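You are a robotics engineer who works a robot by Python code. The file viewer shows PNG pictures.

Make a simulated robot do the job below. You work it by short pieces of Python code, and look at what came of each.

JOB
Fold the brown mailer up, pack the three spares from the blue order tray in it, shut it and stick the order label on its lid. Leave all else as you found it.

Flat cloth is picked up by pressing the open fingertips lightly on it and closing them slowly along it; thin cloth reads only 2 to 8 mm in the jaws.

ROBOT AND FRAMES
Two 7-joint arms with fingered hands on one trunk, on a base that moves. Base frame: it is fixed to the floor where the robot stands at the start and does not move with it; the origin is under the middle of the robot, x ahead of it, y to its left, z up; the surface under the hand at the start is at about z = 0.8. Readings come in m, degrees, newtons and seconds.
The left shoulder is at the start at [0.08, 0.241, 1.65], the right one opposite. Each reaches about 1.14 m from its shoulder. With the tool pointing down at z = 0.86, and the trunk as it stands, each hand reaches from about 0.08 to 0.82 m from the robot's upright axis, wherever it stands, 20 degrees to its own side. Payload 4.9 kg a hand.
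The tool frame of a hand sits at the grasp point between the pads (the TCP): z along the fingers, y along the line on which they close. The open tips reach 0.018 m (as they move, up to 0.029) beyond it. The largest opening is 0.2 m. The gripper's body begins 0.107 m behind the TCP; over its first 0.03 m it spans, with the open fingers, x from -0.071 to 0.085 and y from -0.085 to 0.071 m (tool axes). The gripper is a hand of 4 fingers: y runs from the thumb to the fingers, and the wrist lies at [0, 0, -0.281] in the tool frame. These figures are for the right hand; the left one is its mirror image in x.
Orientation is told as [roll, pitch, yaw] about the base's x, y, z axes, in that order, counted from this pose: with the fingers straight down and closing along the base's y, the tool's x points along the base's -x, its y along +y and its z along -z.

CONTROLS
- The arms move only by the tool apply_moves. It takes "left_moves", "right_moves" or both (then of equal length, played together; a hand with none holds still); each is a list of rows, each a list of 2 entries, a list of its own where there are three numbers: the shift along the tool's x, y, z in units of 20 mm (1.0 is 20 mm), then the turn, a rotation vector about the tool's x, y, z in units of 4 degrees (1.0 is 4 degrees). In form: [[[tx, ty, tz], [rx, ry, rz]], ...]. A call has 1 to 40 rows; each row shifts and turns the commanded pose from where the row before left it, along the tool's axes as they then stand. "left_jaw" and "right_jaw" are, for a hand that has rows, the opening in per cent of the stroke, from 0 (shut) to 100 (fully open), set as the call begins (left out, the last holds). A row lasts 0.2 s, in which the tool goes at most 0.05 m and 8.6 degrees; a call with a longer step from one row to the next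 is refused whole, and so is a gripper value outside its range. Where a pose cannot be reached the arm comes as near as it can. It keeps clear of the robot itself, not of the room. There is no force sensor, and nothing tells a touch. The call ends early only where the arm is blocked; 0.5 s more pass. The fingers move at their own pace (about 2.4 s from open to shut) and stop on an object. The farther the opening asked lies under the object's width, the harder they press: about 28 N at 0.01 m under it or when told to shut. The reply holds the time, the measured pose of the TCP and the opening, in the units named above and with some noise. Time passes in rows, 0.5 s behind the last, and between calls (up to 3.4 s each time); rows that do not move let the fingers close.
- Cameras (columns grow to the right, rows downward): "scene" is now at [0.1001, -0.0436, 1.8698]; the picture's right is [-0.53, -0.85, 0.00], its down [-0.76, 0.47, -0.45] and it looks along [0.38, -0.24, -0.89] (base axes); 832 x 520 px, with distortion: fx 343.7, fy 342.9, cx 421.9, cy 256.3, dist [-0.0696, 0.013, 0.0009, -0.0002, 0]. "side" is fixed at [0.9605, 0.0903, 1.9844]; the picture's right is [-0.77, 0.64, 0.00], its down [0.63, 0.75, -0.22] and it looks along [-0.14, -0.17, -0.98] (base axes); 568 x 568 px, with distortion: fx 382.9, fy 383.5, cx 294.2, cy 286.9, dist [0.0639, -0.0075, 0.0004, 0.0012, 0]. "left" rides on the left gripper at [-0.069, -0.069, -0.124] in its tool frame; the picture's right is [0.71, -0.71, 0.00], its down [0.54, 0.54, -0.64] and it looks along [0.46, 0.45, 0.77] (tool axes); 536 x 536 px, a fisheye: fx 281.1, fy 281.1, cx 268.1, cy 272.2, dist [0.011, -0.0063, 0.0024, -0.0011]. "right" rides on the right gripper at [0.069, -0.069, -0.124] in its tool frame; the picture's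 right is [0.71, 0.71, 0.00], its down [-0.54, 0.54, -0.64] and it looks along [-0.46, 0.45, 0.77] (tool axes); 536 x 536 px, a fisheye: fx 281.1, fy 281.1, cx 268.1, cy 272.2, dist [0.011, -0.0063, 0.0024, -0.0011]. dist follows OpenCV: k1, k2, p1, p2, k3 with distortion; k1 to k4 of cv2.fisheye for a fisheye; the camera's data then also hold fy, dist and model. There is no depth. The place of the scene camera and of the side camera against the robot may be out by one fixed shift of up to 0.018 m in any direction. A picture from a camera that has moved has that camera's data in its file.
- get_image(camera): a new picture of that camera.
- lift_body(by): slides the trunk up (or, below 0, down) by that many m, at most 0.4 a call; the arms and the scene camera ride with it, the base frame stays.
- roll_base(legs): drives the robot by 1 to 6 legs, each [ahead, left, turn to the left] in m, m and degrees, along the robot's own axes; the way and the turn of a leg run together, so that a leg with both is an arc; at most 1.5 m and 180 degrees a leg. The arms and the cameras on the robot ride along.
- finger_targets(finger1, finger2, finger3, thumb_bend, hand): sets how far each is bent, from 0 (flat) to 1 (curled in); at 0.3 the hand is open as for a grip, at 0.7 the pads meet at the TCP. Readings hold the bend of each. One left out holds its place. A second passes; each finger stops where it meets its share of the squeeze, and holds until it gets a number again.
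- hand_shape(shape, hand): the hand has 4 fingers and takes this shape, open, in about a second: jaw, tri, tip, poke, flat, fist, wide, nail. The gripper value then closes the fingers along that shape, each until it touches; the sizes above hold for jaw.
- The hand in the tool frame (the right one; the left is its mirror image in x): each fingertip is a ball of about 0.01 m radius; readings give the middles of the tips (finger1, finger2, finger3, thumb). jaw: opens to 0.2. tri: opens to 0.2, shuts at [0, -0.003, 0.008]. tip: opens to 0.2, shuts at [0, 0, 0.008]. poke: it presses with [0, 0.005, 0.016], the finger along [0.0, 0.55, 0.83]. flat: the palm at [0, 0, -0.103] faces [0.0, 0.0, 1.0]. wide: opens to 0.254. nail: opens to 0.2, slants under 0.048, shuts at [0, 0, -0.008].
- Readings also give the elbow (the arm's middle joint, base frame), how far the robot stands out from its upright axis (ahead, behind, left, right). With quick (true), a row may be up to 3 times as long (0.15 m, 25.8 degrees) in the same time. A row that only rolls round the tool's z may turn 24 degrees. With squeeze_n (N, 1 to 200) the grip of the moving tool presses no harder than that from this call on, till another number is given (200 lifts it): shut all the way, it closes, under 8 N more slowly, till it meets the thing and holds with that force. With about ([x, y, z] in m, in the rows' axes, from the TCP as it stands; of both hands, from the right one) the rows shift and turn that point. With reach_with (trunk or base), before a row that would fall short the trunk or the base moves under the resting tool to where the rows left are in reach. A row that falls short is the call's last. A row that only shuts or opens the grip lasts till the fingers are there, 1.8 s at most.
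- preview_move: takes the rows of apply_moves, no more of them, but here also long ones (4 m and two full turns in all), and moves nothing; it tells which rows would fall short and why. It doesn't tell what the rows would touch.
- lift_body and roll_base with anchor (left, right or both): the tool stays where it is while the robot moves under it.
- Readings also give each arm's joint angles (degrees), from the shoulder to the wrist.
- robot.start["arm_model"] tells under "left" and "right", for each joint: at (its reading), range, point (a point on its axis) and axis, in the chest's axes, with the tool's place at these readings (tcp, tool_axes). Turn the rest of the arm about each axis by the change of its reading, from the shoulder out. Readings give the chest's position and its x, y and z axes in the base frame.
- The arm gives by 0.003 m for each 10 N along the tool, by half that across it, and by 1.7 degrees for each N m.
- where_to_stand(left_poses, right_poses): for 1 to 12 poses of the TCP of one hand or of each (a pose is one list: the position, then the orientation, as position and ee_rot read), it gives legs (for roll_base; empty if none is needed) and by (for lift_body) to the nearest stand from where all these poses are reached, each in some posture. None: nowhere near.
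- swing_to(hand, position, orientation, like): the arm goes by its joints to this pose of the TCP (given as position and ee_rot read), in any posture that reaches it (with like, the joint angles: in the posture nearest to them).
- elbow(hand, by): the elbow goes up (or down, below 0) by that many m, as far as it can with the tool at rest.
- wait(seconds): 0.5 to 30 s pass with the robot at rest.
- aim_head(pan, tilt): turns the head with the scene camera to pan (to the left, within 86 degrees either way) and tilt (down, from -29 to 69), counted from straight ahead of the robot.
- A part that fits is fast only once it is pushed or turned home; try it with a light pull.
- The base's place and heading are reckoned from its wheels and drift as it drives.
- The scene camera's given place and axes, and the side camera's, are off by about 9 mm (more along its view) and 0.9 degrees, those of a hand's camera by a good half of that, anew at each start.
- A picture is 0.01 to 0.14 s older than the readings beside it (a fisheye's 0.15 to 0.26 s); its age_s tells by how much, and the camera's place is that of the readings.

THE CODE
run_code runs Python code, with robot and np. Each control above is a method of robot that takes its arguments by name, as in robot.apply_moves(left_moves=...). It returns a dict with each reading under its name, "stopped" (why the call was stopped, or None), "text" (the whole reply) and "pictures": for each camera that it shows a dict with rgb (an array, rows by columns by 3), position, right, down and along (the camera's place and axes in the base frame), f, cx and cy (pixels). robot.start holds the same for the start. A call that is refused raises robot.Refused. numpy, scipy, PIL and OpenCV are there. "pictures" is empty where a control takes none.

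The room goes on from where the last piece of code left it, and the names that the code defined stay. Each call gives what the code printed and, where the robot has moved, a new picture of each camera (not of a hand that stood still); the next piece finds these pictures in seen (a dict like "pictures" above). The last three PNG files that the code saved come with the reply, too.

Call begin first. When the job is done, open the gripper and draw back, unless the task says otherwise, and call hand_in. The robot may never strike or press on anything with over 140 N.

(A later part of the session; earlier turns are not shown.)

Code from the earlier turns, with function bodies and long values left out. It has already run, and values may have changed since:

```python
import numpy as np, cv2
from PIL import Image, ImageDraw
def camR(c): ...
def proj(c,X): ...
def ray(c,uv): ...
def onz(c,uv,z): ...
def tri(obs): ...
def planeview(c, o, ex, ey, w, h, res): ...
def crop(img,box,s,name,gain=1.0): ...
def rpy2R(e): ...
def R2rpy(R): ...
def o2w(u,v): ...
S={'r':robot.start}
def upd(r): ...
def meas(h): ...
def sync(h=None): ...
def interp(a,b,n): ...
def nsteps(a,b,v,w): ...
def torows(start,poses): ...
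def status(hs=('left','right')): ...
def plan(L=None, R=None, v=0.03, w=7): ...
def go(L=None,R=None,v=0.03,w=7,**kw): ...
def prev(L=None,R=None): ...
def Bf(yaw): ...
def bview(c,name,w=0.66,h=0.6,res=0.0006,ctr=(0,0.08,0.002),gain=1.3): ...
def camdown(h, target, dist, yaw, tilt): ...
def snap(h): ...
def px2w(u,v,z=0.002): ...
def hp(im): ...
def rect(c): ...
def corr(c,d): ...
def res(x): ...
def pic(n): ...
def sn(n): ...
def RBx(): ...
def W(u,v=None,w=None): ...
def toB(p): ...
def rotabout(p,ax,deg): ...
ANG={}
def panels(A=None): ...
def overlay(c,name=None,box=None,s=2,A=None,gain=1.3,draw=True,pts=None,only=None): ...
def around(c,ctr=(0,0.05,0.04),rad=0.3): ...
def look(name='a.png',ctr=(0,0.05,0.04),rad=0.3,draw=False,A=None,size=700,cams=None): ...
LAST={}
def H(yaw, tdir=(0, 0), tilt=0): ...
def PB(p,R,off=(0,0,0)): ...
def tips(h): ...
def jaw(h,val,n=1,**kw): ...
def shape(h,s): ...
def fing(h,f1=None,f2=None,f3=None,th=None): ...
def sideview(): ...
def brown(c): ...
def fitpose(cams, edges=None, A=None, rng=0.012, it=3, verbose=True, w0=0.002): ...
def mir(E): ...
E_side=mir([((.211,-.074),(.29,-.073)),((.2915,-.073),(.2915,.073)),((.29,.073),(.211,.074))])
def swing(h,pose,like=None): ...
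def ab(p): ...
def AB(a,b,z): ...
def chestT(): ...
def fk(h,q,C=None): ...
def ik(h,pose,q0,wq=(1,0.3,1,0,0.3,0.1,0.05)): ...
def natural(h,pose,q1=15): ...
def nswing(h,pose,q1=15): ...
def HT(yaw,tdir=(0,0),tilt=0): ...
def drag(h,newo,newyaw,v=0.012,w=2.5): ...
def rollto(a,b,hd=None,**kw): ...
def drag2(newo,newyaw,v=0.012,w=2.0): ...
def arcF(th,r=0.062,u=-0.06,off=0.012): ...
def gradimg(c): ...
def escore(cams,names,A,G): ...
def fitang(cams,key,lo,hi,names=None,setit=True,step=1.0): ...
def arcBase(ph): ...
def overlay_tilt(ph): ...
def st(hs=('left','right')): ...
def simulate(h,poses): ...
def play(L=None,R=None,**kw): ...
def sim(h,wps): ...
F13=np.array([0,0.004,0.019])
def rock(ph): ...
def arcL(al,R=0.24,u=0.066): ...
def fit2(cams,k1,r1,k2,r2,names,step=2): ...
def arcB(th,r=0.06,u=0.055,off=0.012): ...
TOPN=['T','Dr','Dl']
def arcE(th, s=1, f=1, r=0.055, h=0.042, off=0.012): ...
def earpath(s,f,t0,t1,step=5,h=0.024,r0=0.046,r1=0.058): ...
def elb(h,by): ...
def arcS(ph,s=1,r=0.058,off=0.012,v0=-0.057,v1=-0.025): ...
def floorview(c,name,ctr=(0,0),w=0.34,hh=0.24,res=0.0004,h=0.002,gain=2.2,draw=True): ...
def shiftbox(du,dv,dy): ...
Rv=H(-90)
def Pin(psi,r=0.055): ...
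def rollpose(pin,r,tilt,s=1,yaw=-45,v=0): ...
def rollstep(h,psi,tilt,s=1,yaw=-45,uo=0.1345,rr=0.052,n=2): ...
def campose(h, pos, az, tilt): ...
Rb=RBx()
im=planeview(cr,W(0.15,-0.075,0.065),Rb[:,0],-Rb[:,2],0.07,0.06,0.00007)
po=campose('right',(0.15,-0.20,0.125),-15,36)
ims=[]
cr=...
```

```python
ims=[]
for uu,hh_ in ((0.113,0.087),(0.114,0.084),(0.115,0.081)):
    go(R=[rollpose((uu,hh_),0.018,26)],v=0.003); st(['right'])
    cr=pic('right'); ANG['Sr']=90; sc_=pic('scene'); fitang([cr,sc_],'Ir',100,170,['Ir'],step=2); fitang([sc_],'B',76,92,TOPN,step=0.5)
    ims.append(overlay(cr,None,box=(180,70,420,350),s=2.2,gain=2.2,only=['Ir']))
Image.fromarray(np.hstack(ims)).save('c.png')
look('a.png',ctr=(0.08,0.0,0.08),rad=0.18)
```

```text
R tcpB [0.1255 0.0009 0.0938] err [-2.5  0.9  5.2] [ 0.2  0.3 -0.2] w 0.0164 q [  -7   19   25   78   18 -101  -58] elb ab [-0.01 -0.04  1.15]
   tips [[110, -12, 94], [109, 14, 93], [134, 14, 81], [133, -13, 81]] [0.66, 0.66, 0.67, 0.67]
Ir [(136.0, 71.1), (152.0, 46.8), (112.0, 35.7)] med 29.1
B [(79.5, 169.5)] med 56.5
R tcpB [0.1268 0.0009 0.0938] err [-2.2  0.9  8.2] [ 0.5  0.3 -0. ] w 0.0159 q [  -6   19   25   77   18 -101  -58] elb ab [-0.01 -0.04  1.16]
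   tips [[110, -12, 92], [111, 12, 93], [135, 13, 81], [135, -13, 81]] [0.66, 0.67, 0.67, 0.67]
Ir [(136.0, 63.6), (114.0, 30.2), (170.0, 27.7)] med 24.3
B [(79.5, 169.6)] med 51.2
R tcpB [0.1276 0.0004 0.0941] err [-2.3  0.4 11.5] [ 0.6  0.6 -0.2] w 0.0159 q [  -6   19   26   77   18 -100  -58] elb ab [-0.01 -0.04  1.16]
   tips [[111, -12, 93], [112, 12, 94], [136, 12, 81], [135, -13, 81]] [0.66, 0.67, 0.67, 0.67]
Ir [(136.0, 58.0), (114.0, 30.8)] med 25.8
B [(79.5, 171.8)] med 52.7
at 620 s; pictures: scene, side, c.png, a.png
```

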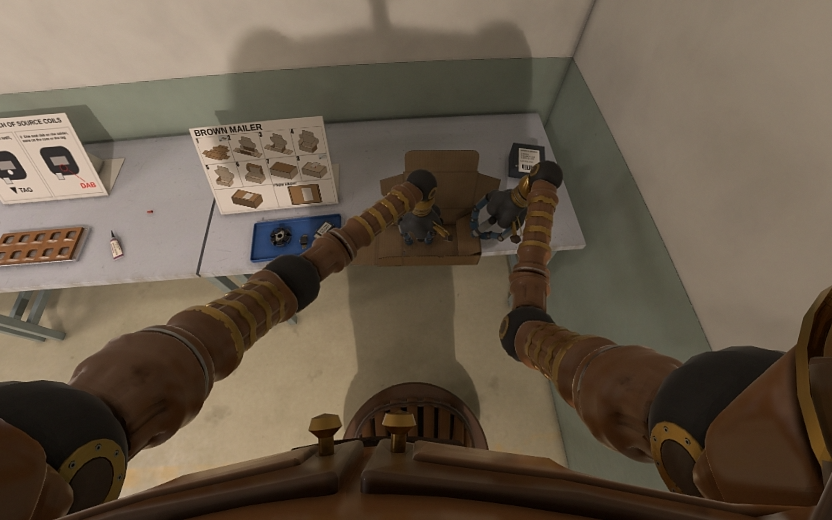

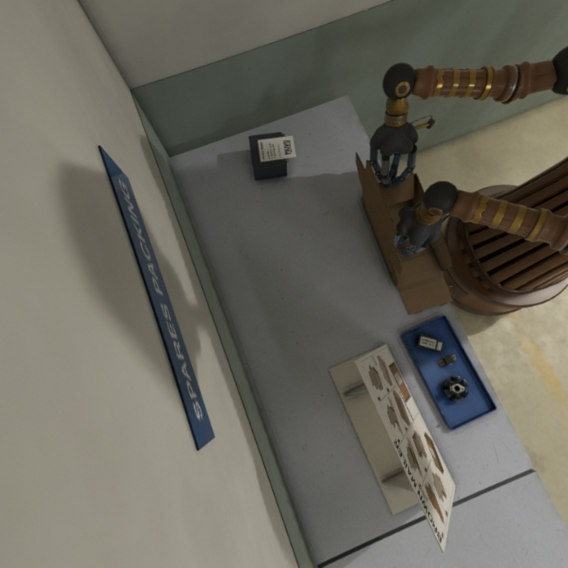

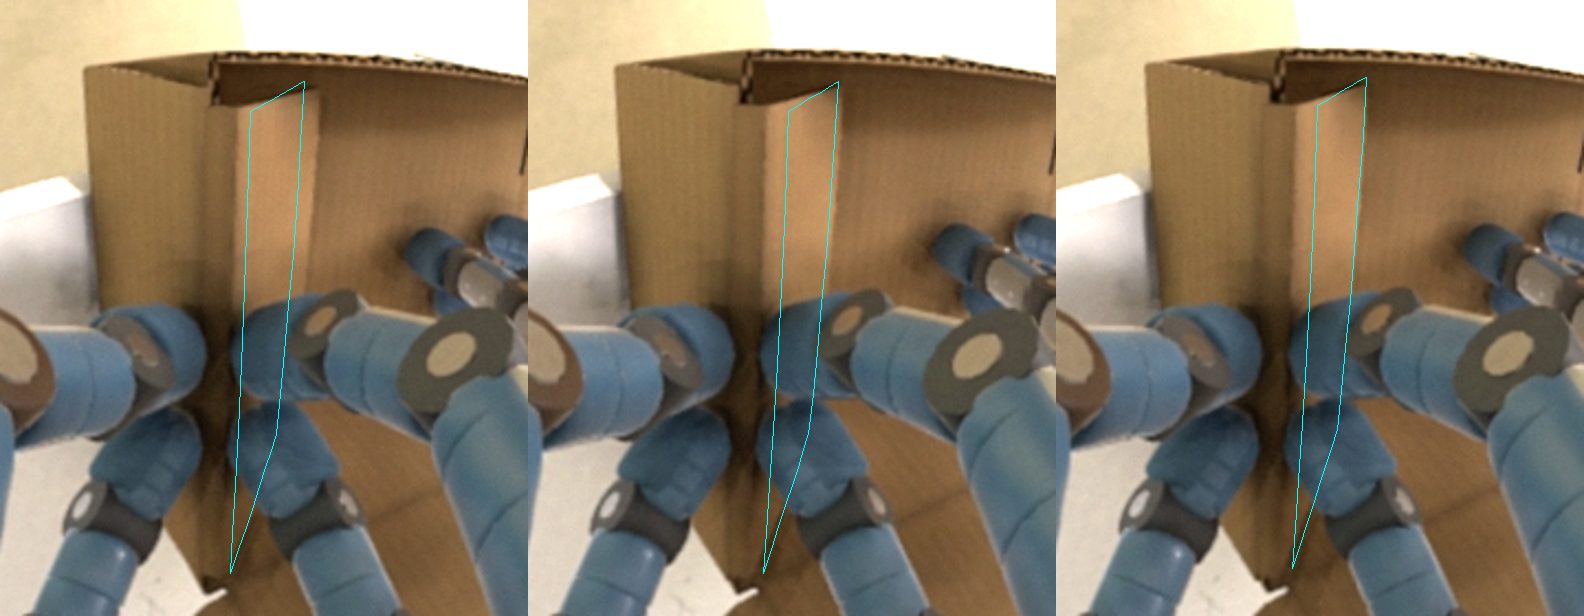

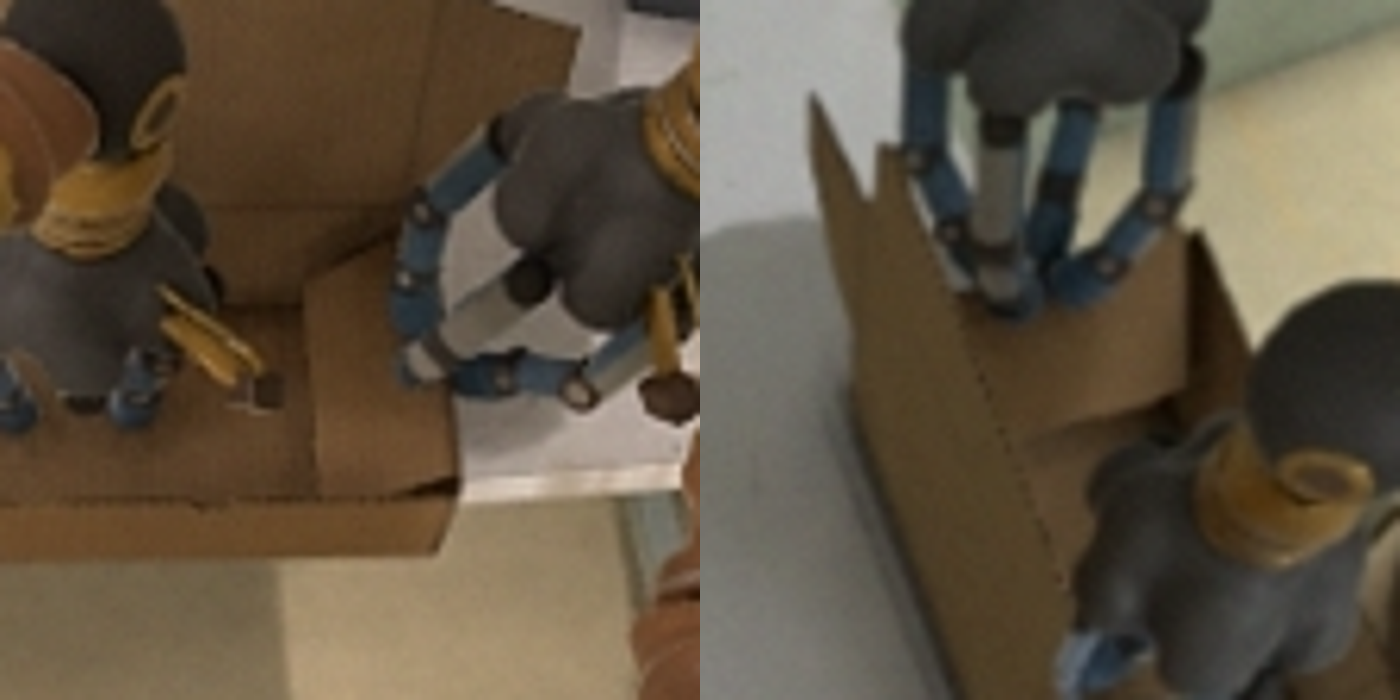

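```python
go(R=[rollpose((0.114,0.0855),0.018,26)],v=0.003)
go(L=[PB((-0.06,0.0,0.03),Rv,F13),PB((-0.07,-0.005,0.11),Rv,F13)],v=0.02)
shape('left','jaw'); jaw('left',20,4)
po=campose('left',(-0.205,0.0,0.11),-90,38); print(toB(po[0]))
for q0 in ([10,35,-50,70,20,-70,-100],[10,35,-50,70,20,-70,100],[10,35,-50,70,20,-70,0]):
    q,e=ik('left',po,q0); print(np.round(q),round(e,2),np.round(ab(fk('left',q)[2][3]),2),np.round(toB(fk('left',q)[2][5]),2))
st()
```

```text
[-5.17633079e-02  2.09738147e-17  7.23633663e-02]
[  15.   26.  -46.   65.   55.  -71. -120.] 0.0 [0.05 0.47 1.18] [-0.22 -0.    0.29]
[-38.  74. 139.  65. -61. -67. 170.] 0.2 [0.16 0.2  1.41] [-0.22 -0.    0.29]
[  15.   26.  -46.   65.   55.  -71. -120.] 0.0 [0.05 0.47 1.18] [-0.22 -0.    0.29]
L tcpB [-0.0693 -0.0109  0.1293] err [ 0.7 -1.9  0.3] [-0.1 -0.   0.1] w 0.0405 q [  7  34 -55  75  27 -95  44] elb ab [0.1  0.43 1.21]
   tips [[-41, -11, 122], [-69, 19, 121], [-100, -10, 121], [-70, -42, 122]] [0.62, 0.62, 0.62, 0.62]
R tcpB [0.1266 0.0021 0.0949] err [-2.4  2.1  7.8] [ 0.   0.2 -0.3] w 0.0171 q [  -6   19   25   77   18 -101  -58] elb ab [-0.01 -0.04  1.16]
   tips [[112, -10, 93], [112, 15, 93], [135, 15, 81], [134, -12, 82]] [0.67, 0.66, 0.66, 0.66]
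at 629 s; pictures: scene, left, side
```

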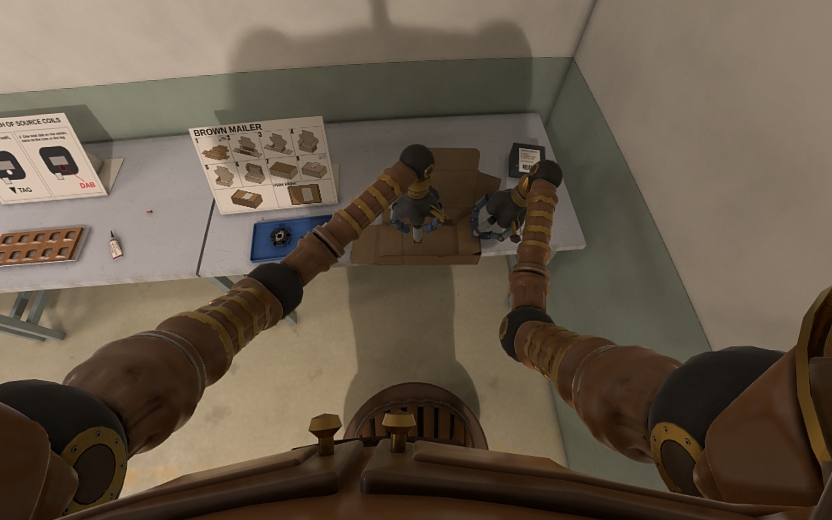

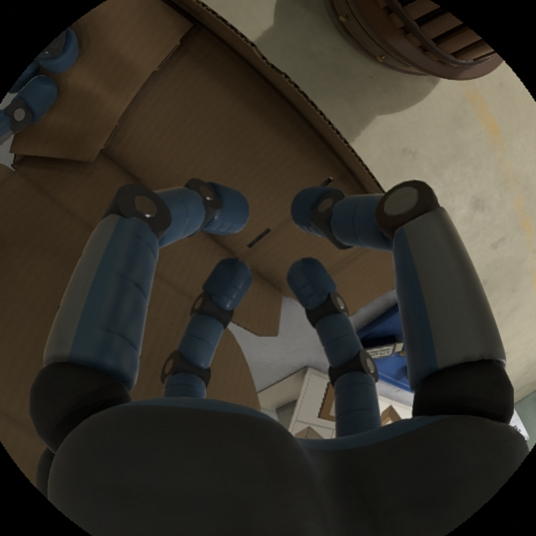

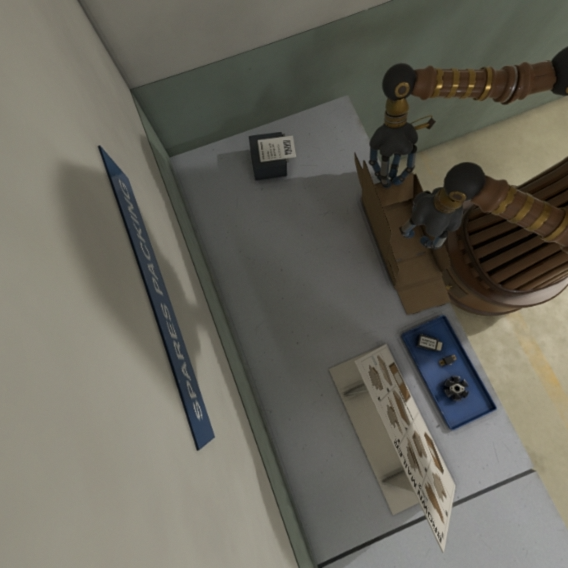

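```python
wp=[PB((-0.06,-0.01,0.13),H(-160)),PB((-0.06,-0.005,0.12),H(-225,(1,0),15)),campose('left',(-0.19,0.0,0.085),-90,42)]
go(L=wp,v=0.025,w=8); st(['left'])
cl=pic('left'); uv=proj(cl,W(0.1,0,0.02)); print(uv)
overlay(cl,'c.png',box=(int(uv[0])-110,int(uv[1])-70,int(uv[0])+110,int(uv[1])+90),s=5,gain=3.5,draw=False)
```

```text
L tcpB [-0.035   0.0006  0.0573] err [-0.5  0.6 -0.8] [-0.2 -0.3 -0.3] w 0.0405 q [  24   34  -70   60   75  -58 -120] elb ab [0.08 0.5  1.2 ]
   tips [[-45, -19, 38], [-14, -21, 65], [-13, 21, 66], [-46, 22, 37]] [0.62, 0.62, 0.62, 0.62]
[269.25116447 246.18106062]
at 634 s; pictures: scene, left, side, c.png
```

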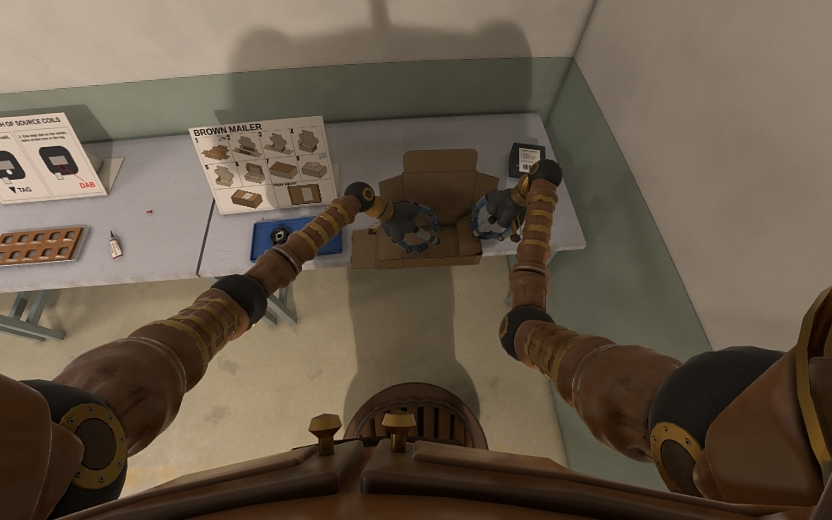

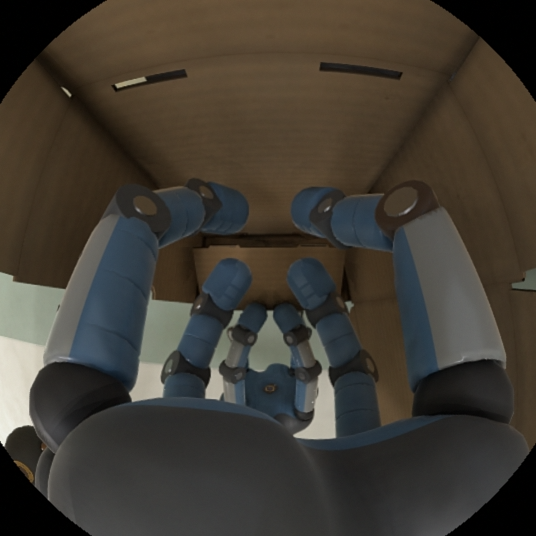

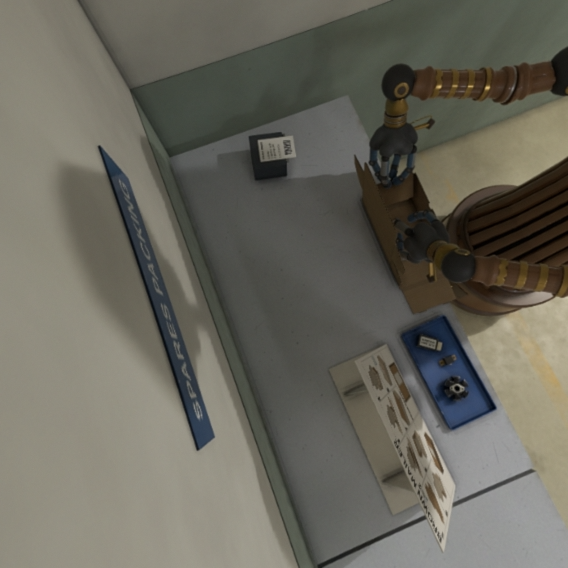

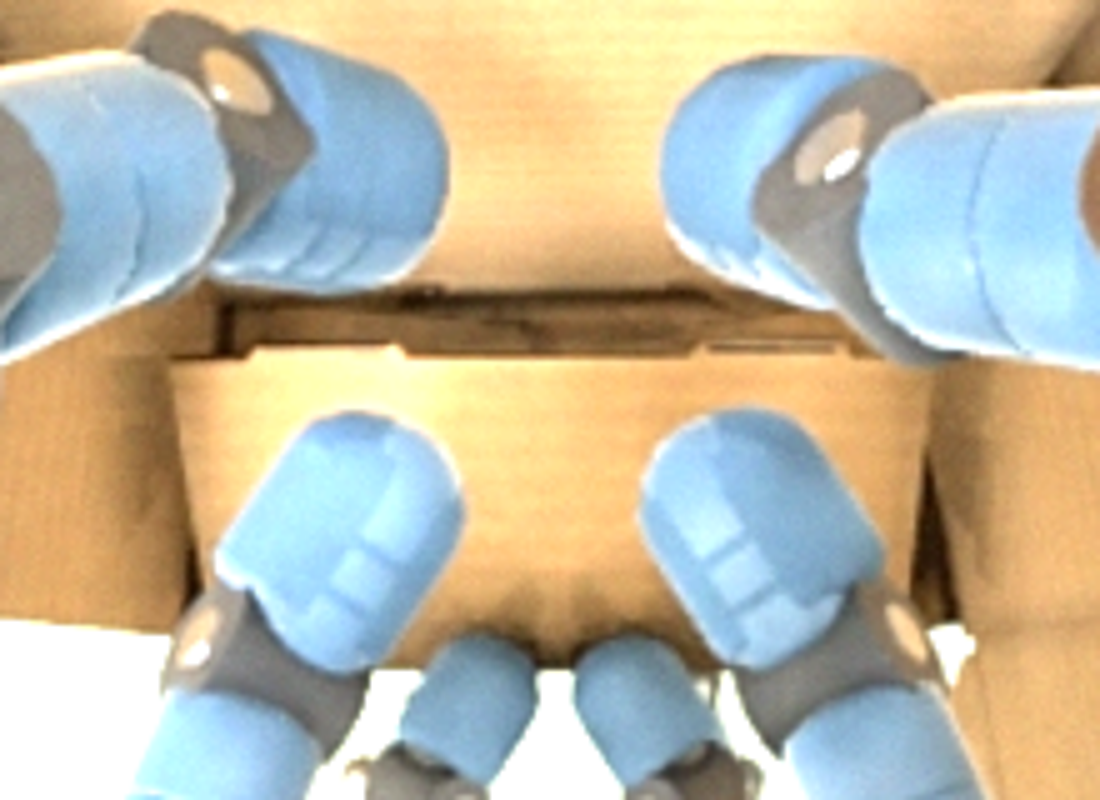

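```python
floorview(cl,'b.png',ctr=(-0.05,0),w=0.36,hh=0.26,gain=2.5)
look('a.png',ctr=(0.0,0.0,0.05),rad=0.3,draw=True)
```

```text
at 634 s; pictures: b.png, a.png
```

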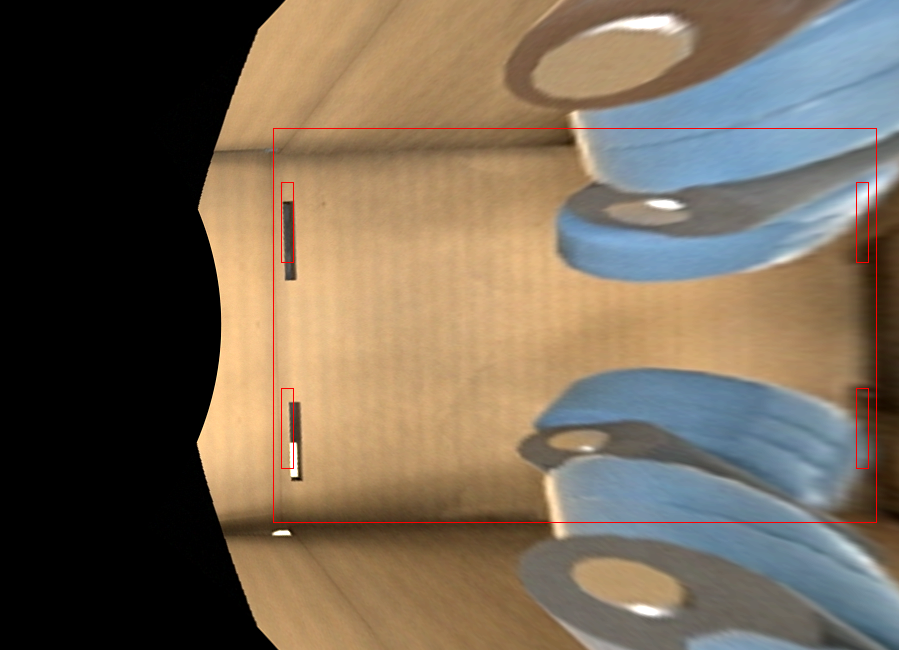

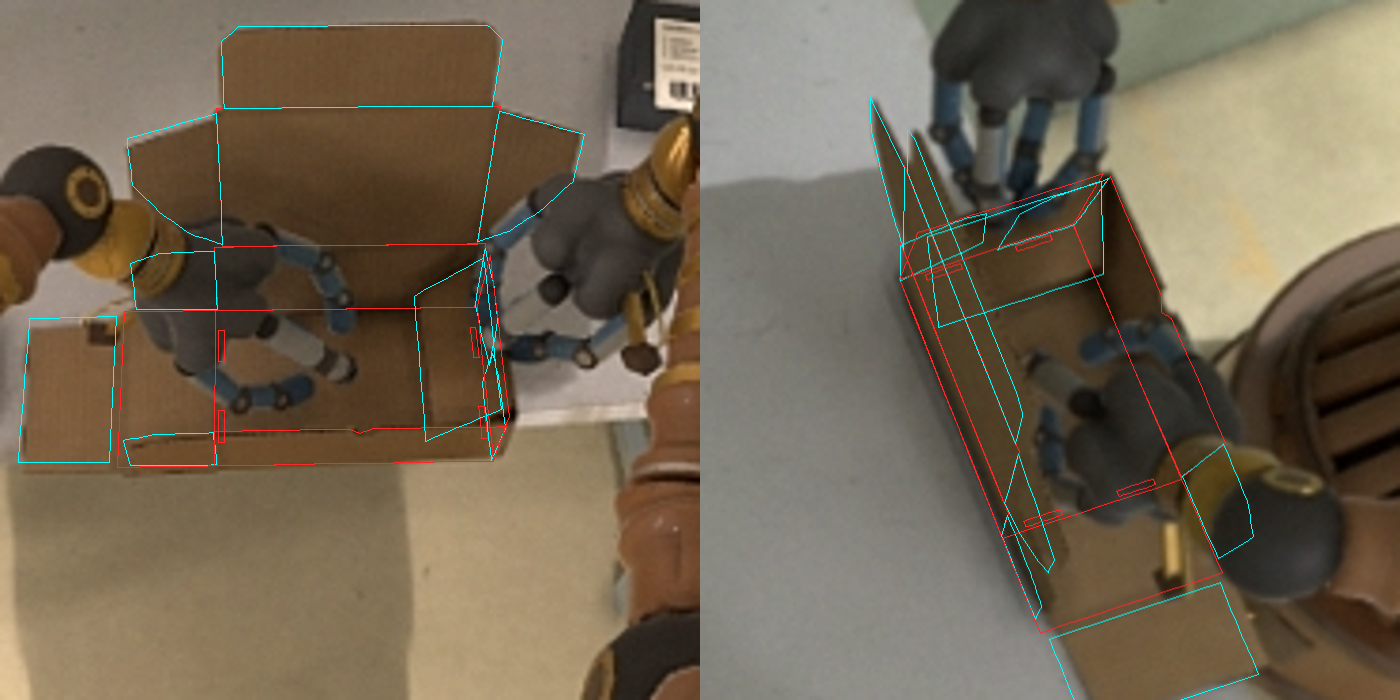

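```python
shiftbox(0.0015,-0.003,1.6)
po=campose('left',(0.105,-0.265,0.118),28,45); print(toB(po[0]))
wp=[PB((-0.06,-0.005,0.13),H(-225,(1,0),15)),PB((-0.05,-0.08,0.15),H(-170)),PB((-0.02,-0.17,0.14),H(-115,(-0.3,1),20)),po]
sim('left',wp)
```

```text
{'o': array([ 0.39732649, -0.05836684,  0.8       ]), 'yaw': np.float64(-20.2021185528686)} [0.3960331  0.06657937 0.8       ]
[ 0.03144261 -0.12665868  0.09931876]
[  26   36  -75   70   64  -63 -105] elb [0.09 0.52 1.21] wr [0.41 0.26 1.12] 0.0
[ 23  42 -81  82  48 -79 -72] elb [0.13 0.52 1.24] wr [0.38 0.19 1.21] 0.0
[ 20  39 -78  87  39 -90 -40] elb [0.11 0.5  1.22] wr [0.33 0.15 1.23] 0.0
[ 19  33 -76  93  29 -98 -10] elb [0.08 0.48 1.2 ] wr [0.28 0.12 1.23] 0.0
[ 21  22 -79 101   9 -99  17] elb [0.01 0.46 1.16] wr [0.19 0.1  1.22] 0.0
[  10   19  -79   96  -10 -100   44] elb [-0.01  0.43  1.15] wr [0.11 0.03 1.18] 0.0
[ -11   27  -75   77  -17 -100   62] elb [0.02 0.36 1.17] wr [ 0.09 -0.04  1.1 ] 0.0
at 634 s; pictures: none, as the robot has not moved
```

```python
go(L=[PB((-0.07,-0.005,0.12),H(-225,(1,0),15)),PB((-0.20,-0.04,0.17),H(-200)),PB((-0.34,-0.02,0.18),H(-180))],v=0.03)
shape('left','poke'); fing('left',f2=0.0); upd(robot.wait(seconds=3)); print(S['r']['left_fingertips'])
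F2l=np.array([0,0.141,-0.010])
wp=[PB((-0.21,0.10,0.17),H(-180),F2l),PB((-0.205,0.14,0.165),H(-175),F2l),PB((-0.125,0.14,0.15),H(-175),F2l)]
sim('left',wp); st()
look('a.png',ctr=(-0.15,0.05,0.1),rad=0.35,draw=True)
```

```text
[[-0.0335, -0.0002, -0.0388], [0.0006, 0.11, -0.0008], [0.0348, -0.0005, -0.0393], [0.0, 0.0002, 0.0077]]
[ 48  43 -80  90  42 -97 -55] elb [0.07 0.64 1.24] wr [0.42 0.41 1.26] 0.0
[ 44  45 -78  84  43 -94 -57] elb [0.09 0.63 1.25] wr [0.45 0.41 1.25] 0.0
[ 39  47 -76  77  45 -91 -59] elb [0.12 0.62 1.27] wr [0.48 0.41 1.25] 0.0
[ 35  49 -74  70  46 -88 -61] elb [0.14 0.6  1.28] wr [0.51 0.41 1.24] 0.0
[ 30  51 -71  62  47 -86 -59] elb [0.16 0.58 1.3 ] wr [0.54 0.41 1.24] 0.0
[ 27  51 -71  61  47 -85 -57] elb [0.17 0.56 1.3 ] wr [0.53 0.38 1.23] 0.0
[ 25  51 -70  59  47 -85 -55] elb [0.17 0.55 1.3 ] wr [0.53 0.35 1.23] 0.0
[ 22  51 -70  58  47 -84 -54] elb [0.18 0.53 1.3 ] wr [0.53 0.33 1.22] 0.0
[ 22  51 -70  58  47 -84 -54] elb [0.18 0.53 1.3 ] wr [0.53 0.33 1.22] 0.0
L tcpB [-0.339  -0.0217  0.1771] err [ 1.  -1.7 -2.9] [-0.2  0.2  0. ] w 0.043 q [ 52  40 -84  96  40 -99 -54] elb ab [0.05 0.64 1.23]
   tips [[-339, -55, 216], [-229, -21, 178], [-339, 13, 216], [-339, -22, 169]] [0.75, 0.3, 0.75, 0.8]
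R tcpB [0.1253 0.0015 0.0924] err [-2.2  2.1  5.3] [ 0.4 -0.1  0.1] w 0.0187 q [  -6   19   25   77   18 -101  -58] elb ab [-0.01 -0.04  1.16]
   tips [[109, -8, 91], [108, 12, 92], [133, 10, 81], [132, -9, 82]] [0.67, 0.67, 0.69, 0.66]
at 644 s; pictures: scene, right, left, side, a.png
```

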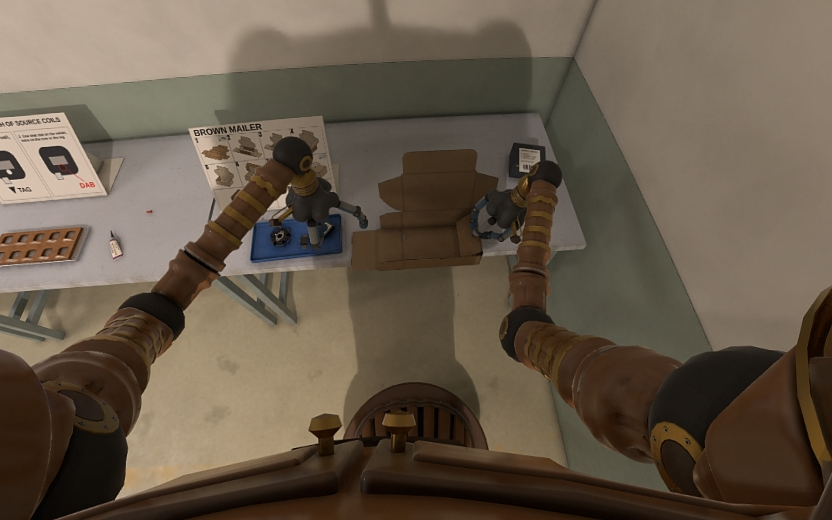

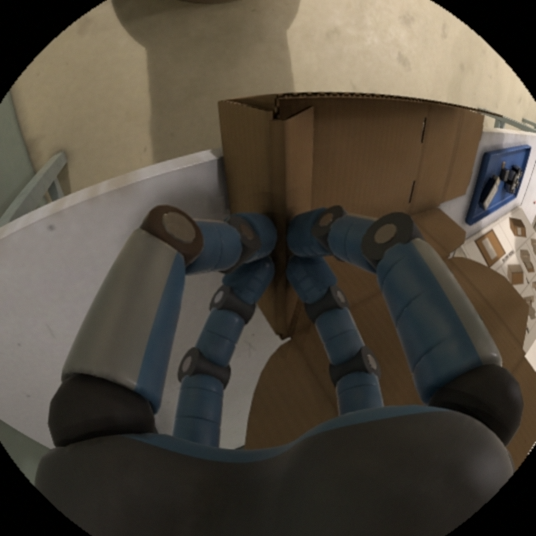

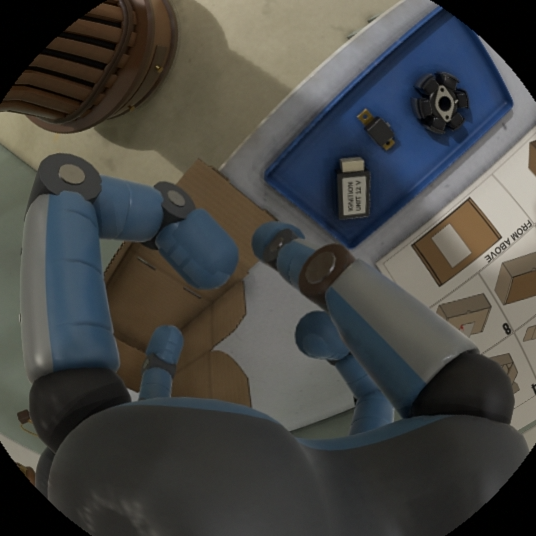

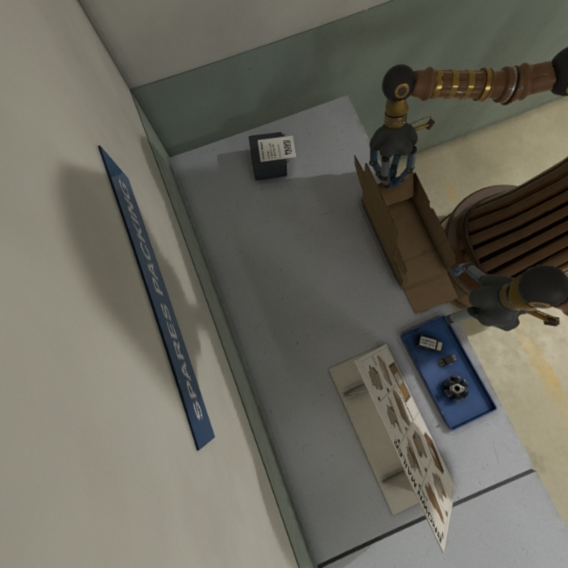

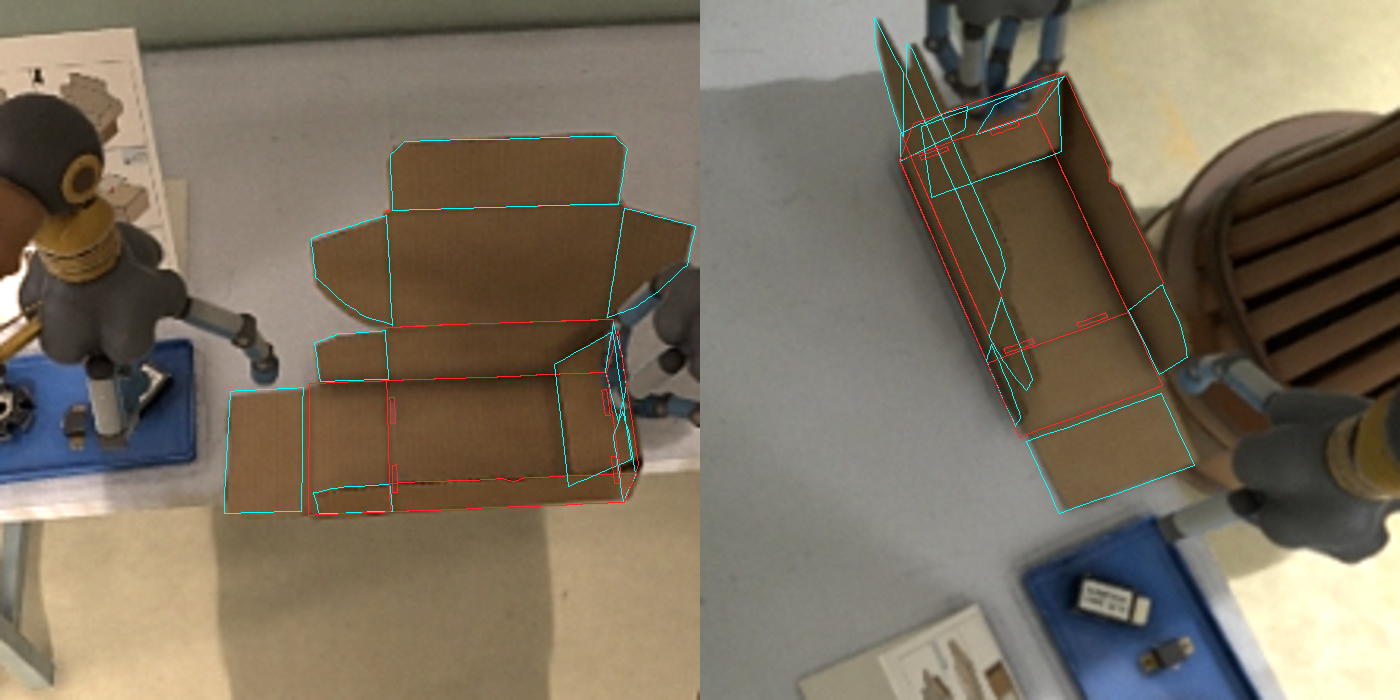

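```python
c_tray2=pic('left')
fing('left',f2=0.0); upd(robot.wait(seconds=2)); print(S['r']['left_fingertips'])
cs_,cd=LAST['scene'],LAST['side']
for a,b in (((324,116),(355,358)),((338,204),(386,345))):
    X,e=tri([(cs_,a),(cd,b)]); print(np.round(toB(X),3),np.round(ab(X),3),np.round(e,4))
st()
```

```text
[[-0.0335, -0.0002, -0.0388], [-0.0001, 0.1402, -0.0105], [0.0348, -0.0005, -0.0393], [0.0, 0.0002, 0.0077]]
[-0.348  0.334  0.264] [0.743 0.401 1.064] [0.0009 0.0009]
[-0.348  0.187 -0.003] [0.597 0.406 0.797] [0.0015 0.0015]
L tcpB [-0.339  -0.0217  0.1771] err [ 1.  -1.7 -2.9] [-0.2  0.2  0. ] w 0.043 q [ 52  40 -84  96  40 -99 -54] elb ab [0.05 0.64 1.23]
   tips [[-339, -55, 216], [-199, -22, 187], [-339, 13, 216], [-339, -22, 169]] [0.75, 0.04, 0.75, 0.8]
R tcpB [0.1253 0.0014 0.0924] err [-2.1  2.   5.3] [ 0.4 -0.1  0.1] w 0.0187 q [  -6   19   25   77   18 -101  -58] elb ab [-0.01 -0.04  1.16]
   tips [[109, -8, 91], [108, 12, 92], [133, 10, 81], [132, -9, 82]] [0.67, 0.67, 0.69, 0.66]
at 648 s; pictures: scene, side
```

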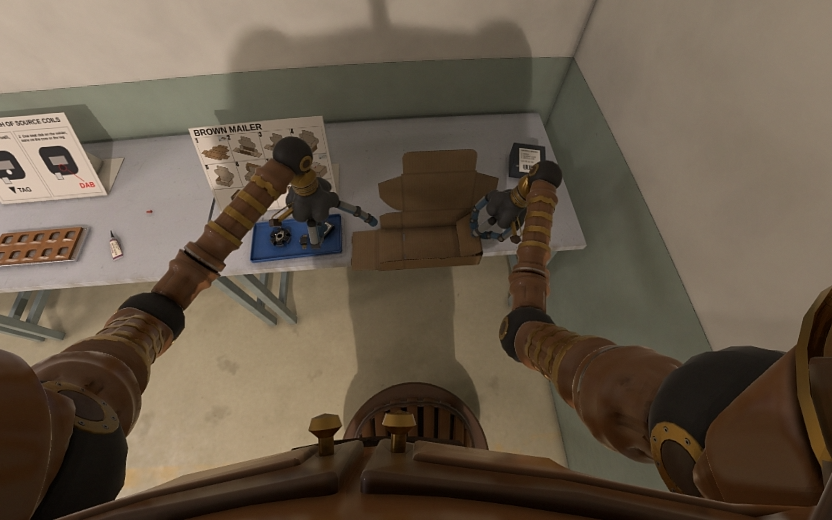

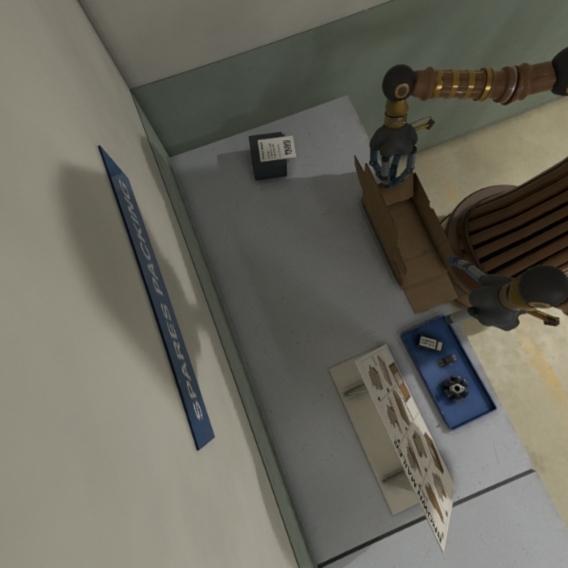

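```python
Rl=H(-178)
go(L=[PB((-0.21,0.09,0.19),Rl,F2l),PB((-0.205,0.14,0.19),Rl,F2l),PB((-0.10,0.14,0.19),Rl,F2l)],v=0.025)
ims=[]
for vv in (0.115,0.10,0.085):
    go(L=[PB((-0.10,vv,0.19),Rl,F2l)],v=0.006); st(['right'])
    cr=pic('right'); sc_=pic('scene'); fitang([cr,sc_],'Ir',120,180,['Ir'],step=2); fitang([sc_],'B',76,100,TOPN,step=0.5); fitang([sc_],'B',76,95,['B','eBl'],step=0.5)
    ims.append(overlay(cr,None,box=(180,70,420,380),s=2.2,gain=2.2,draw=False))
Image.fromarray(np.hstack(ims)).save('c.png')
look('a.png',ctr=(0.0,0.0,0.08),rad=0.3,draw=True)
```

```text
R tcpB [0.1255 0.0014 0.0922] err [-2.   1.9  5.1] [ 0.3 -0.1  0.2] w 0.0187 q [  -6   19   25   77   18 -101  -58] elb ab [-0.01 -0.04  1.15]
   tips [[108, -8, 92], [108, 12, 92], [133, 9, 81], [132, -9, 82]] [0.67, 0.67, 0.69, 0.66]
Ir [(140.0, 88.5), (180.0, 52.5)] med 46.1
B [(84.0, 159.2), (96.0, 40.6)] med 46.3
B [(86.0, 83.7), (79.5, 81.6)] med 77.2
R tcpB [0.1253 0.0013 0.0921] err [-2.2  1.9  5. ] [ 0.3 -0.2  0.2] w 0.0187 q [  -6   19   25   77   18 -101  -58] elb ab [-0.01 -0.04  1.15]
   tips [[108, -8, 92], [108, 12, 92], [133, 9, 81], [132, -10, 83]] [0.67, 0.67, 0.69, 0.66]
Ir [(138.0, 95.3), (180.0, 58.8)] med 46.6
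B [(87.5, 158.5)] med 43.0
B [(87.5, 89.6), (80.5, 85.5)] med 82.4
R tcpB [0.1251 0.001  0.0919] err [-2.4  1.6  4.8] [0.2 0.1 0.4] w 0.0183 q [  -6   19   25   77   18 -101  -59] elb ab [-0.01 -0.04  1.16]
   tips [[107, -9, 92], [106, 11, 92], [132, 8, 82], [131, -10, 82]] [0.67, 0.66, 0.7, 0.66]
Ir [(142.0, 83.3), (180.0, 49.7)] med 46.0
B [(89.5, 102.0), (76.0, 36.4)] med 45.9
B [(92.5, 81.9), (81.0, 67.2)] med 66.4
at 655 s; pictures: scene, left, side, c.png, a.png
```

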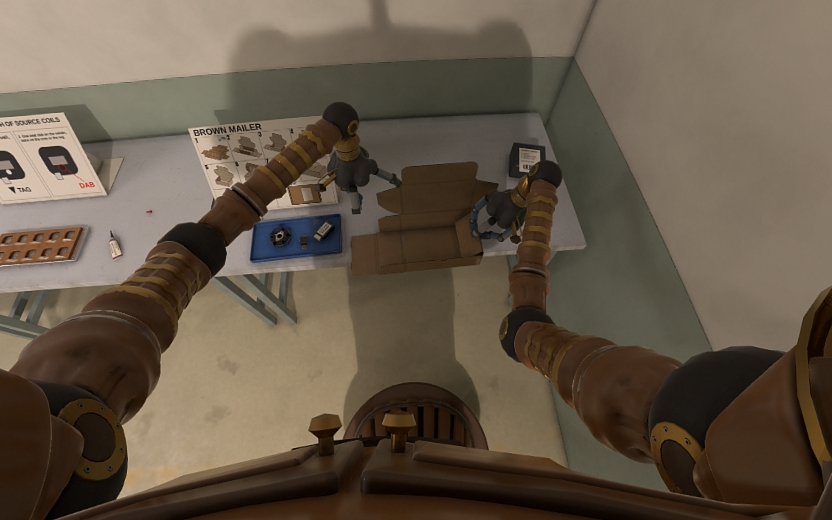

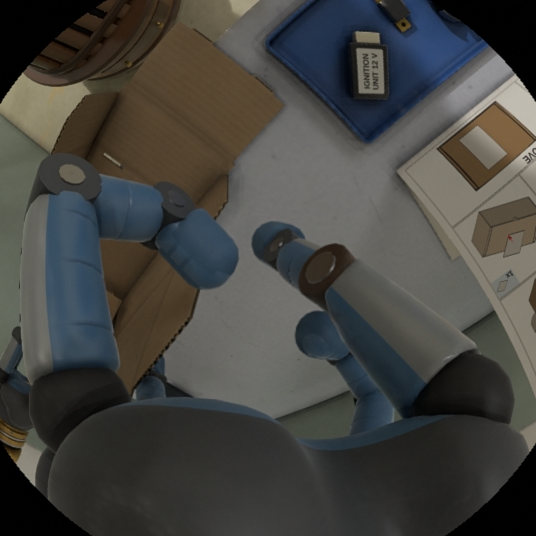

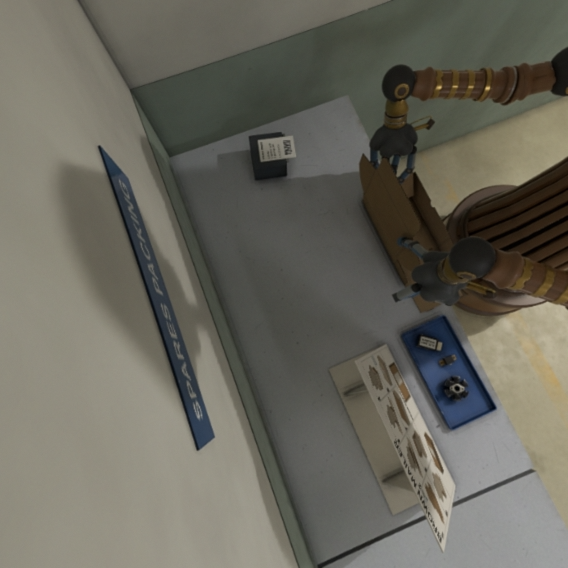

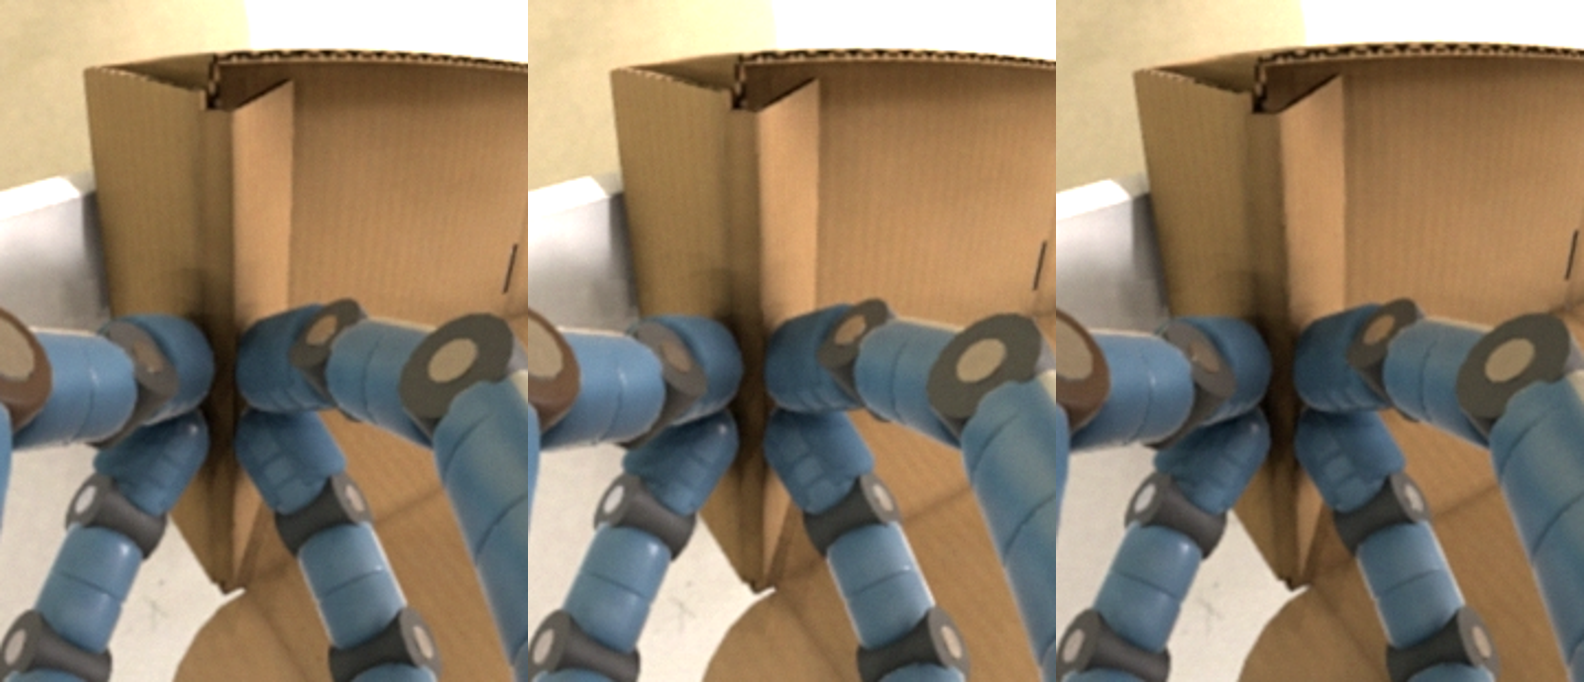

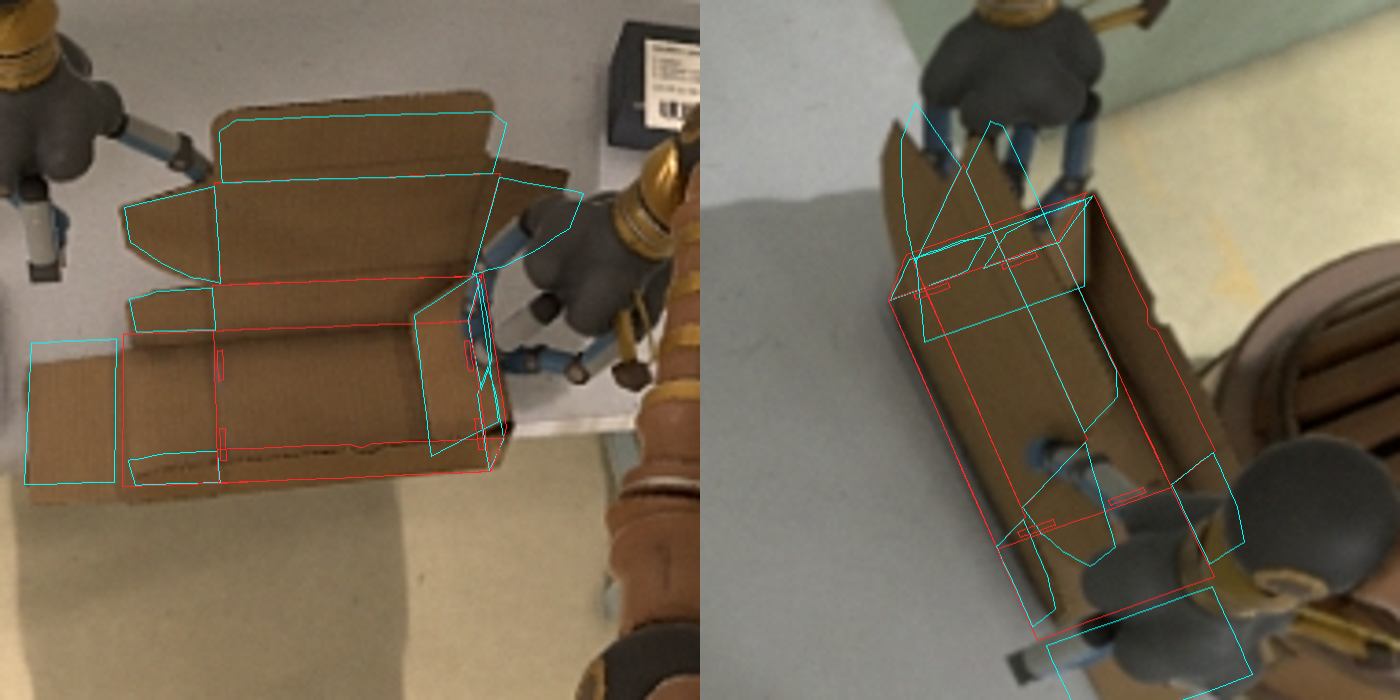

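```python
go(L=[PB((-0.10,0.145,0.19),Rl,F2l),PB((-0.21,0.14,0.19),Rl,F2l),PB((-0.215,-0.03,0.19),Rl,F2l)],v=0.02)
go(R=[rollpose((0.113,0.100),0.018,28),rollpose((0.125,0.103),0.018,30),rollpose((0.14,0.102),0.018,30),rollpose((0.16,0.103),0.018,30),rollpose((0.17,0.15),0.018,20)],v=0.006)
st()
cr=pic('right'); cl=pic('left')
look('a.png',ctr=(0.0,0.0,0.05),rad=0.3)
fitpose([cl,LAST['scene'],LAST['side']],E_side[3:],rng=0.02,it=1,verbose=True) if False else None
floorview(cl,'b.png',ctr=(-0.1,0),w=0.44,hh=0.26,res=0.0005,gain=2)
overlay(cr,'c.png',s=1.5,gain=2,draw=False)
```

```text
L tcpB [-0.3574 -0.0364  0.1803] err [-1.5 -1.5  0.3] [-0.2  0.1 -0.1] w 0.043 q [  57   39  -85   99   40 -100  -53] elb ab [0.03 0.65 1.22]
   tips [[-356, -70, 219], [-216, -32, 190], [-359, -1, 219], [-357, -36, 173]] [0.75, 0.0, 0.75, 0.8]
R tcpB [0.1828 0.0004 0.1519] err [-1.9  0.4 -1.3] [-0.  -0.3 -0.2] w 0.0168 q [  -4   21   25   84   11 -110  -61] elb ab [ 0.   -0.05  1.16]
   tips [[169, -12, 149], [168, 13, 148], [192, 13, 140], [192, -12, 140]] [0.67, 0.67, 0.67, 0.67]
at 664 s; pictures: scene, right, left, side, a.png, b.png, c.png
```

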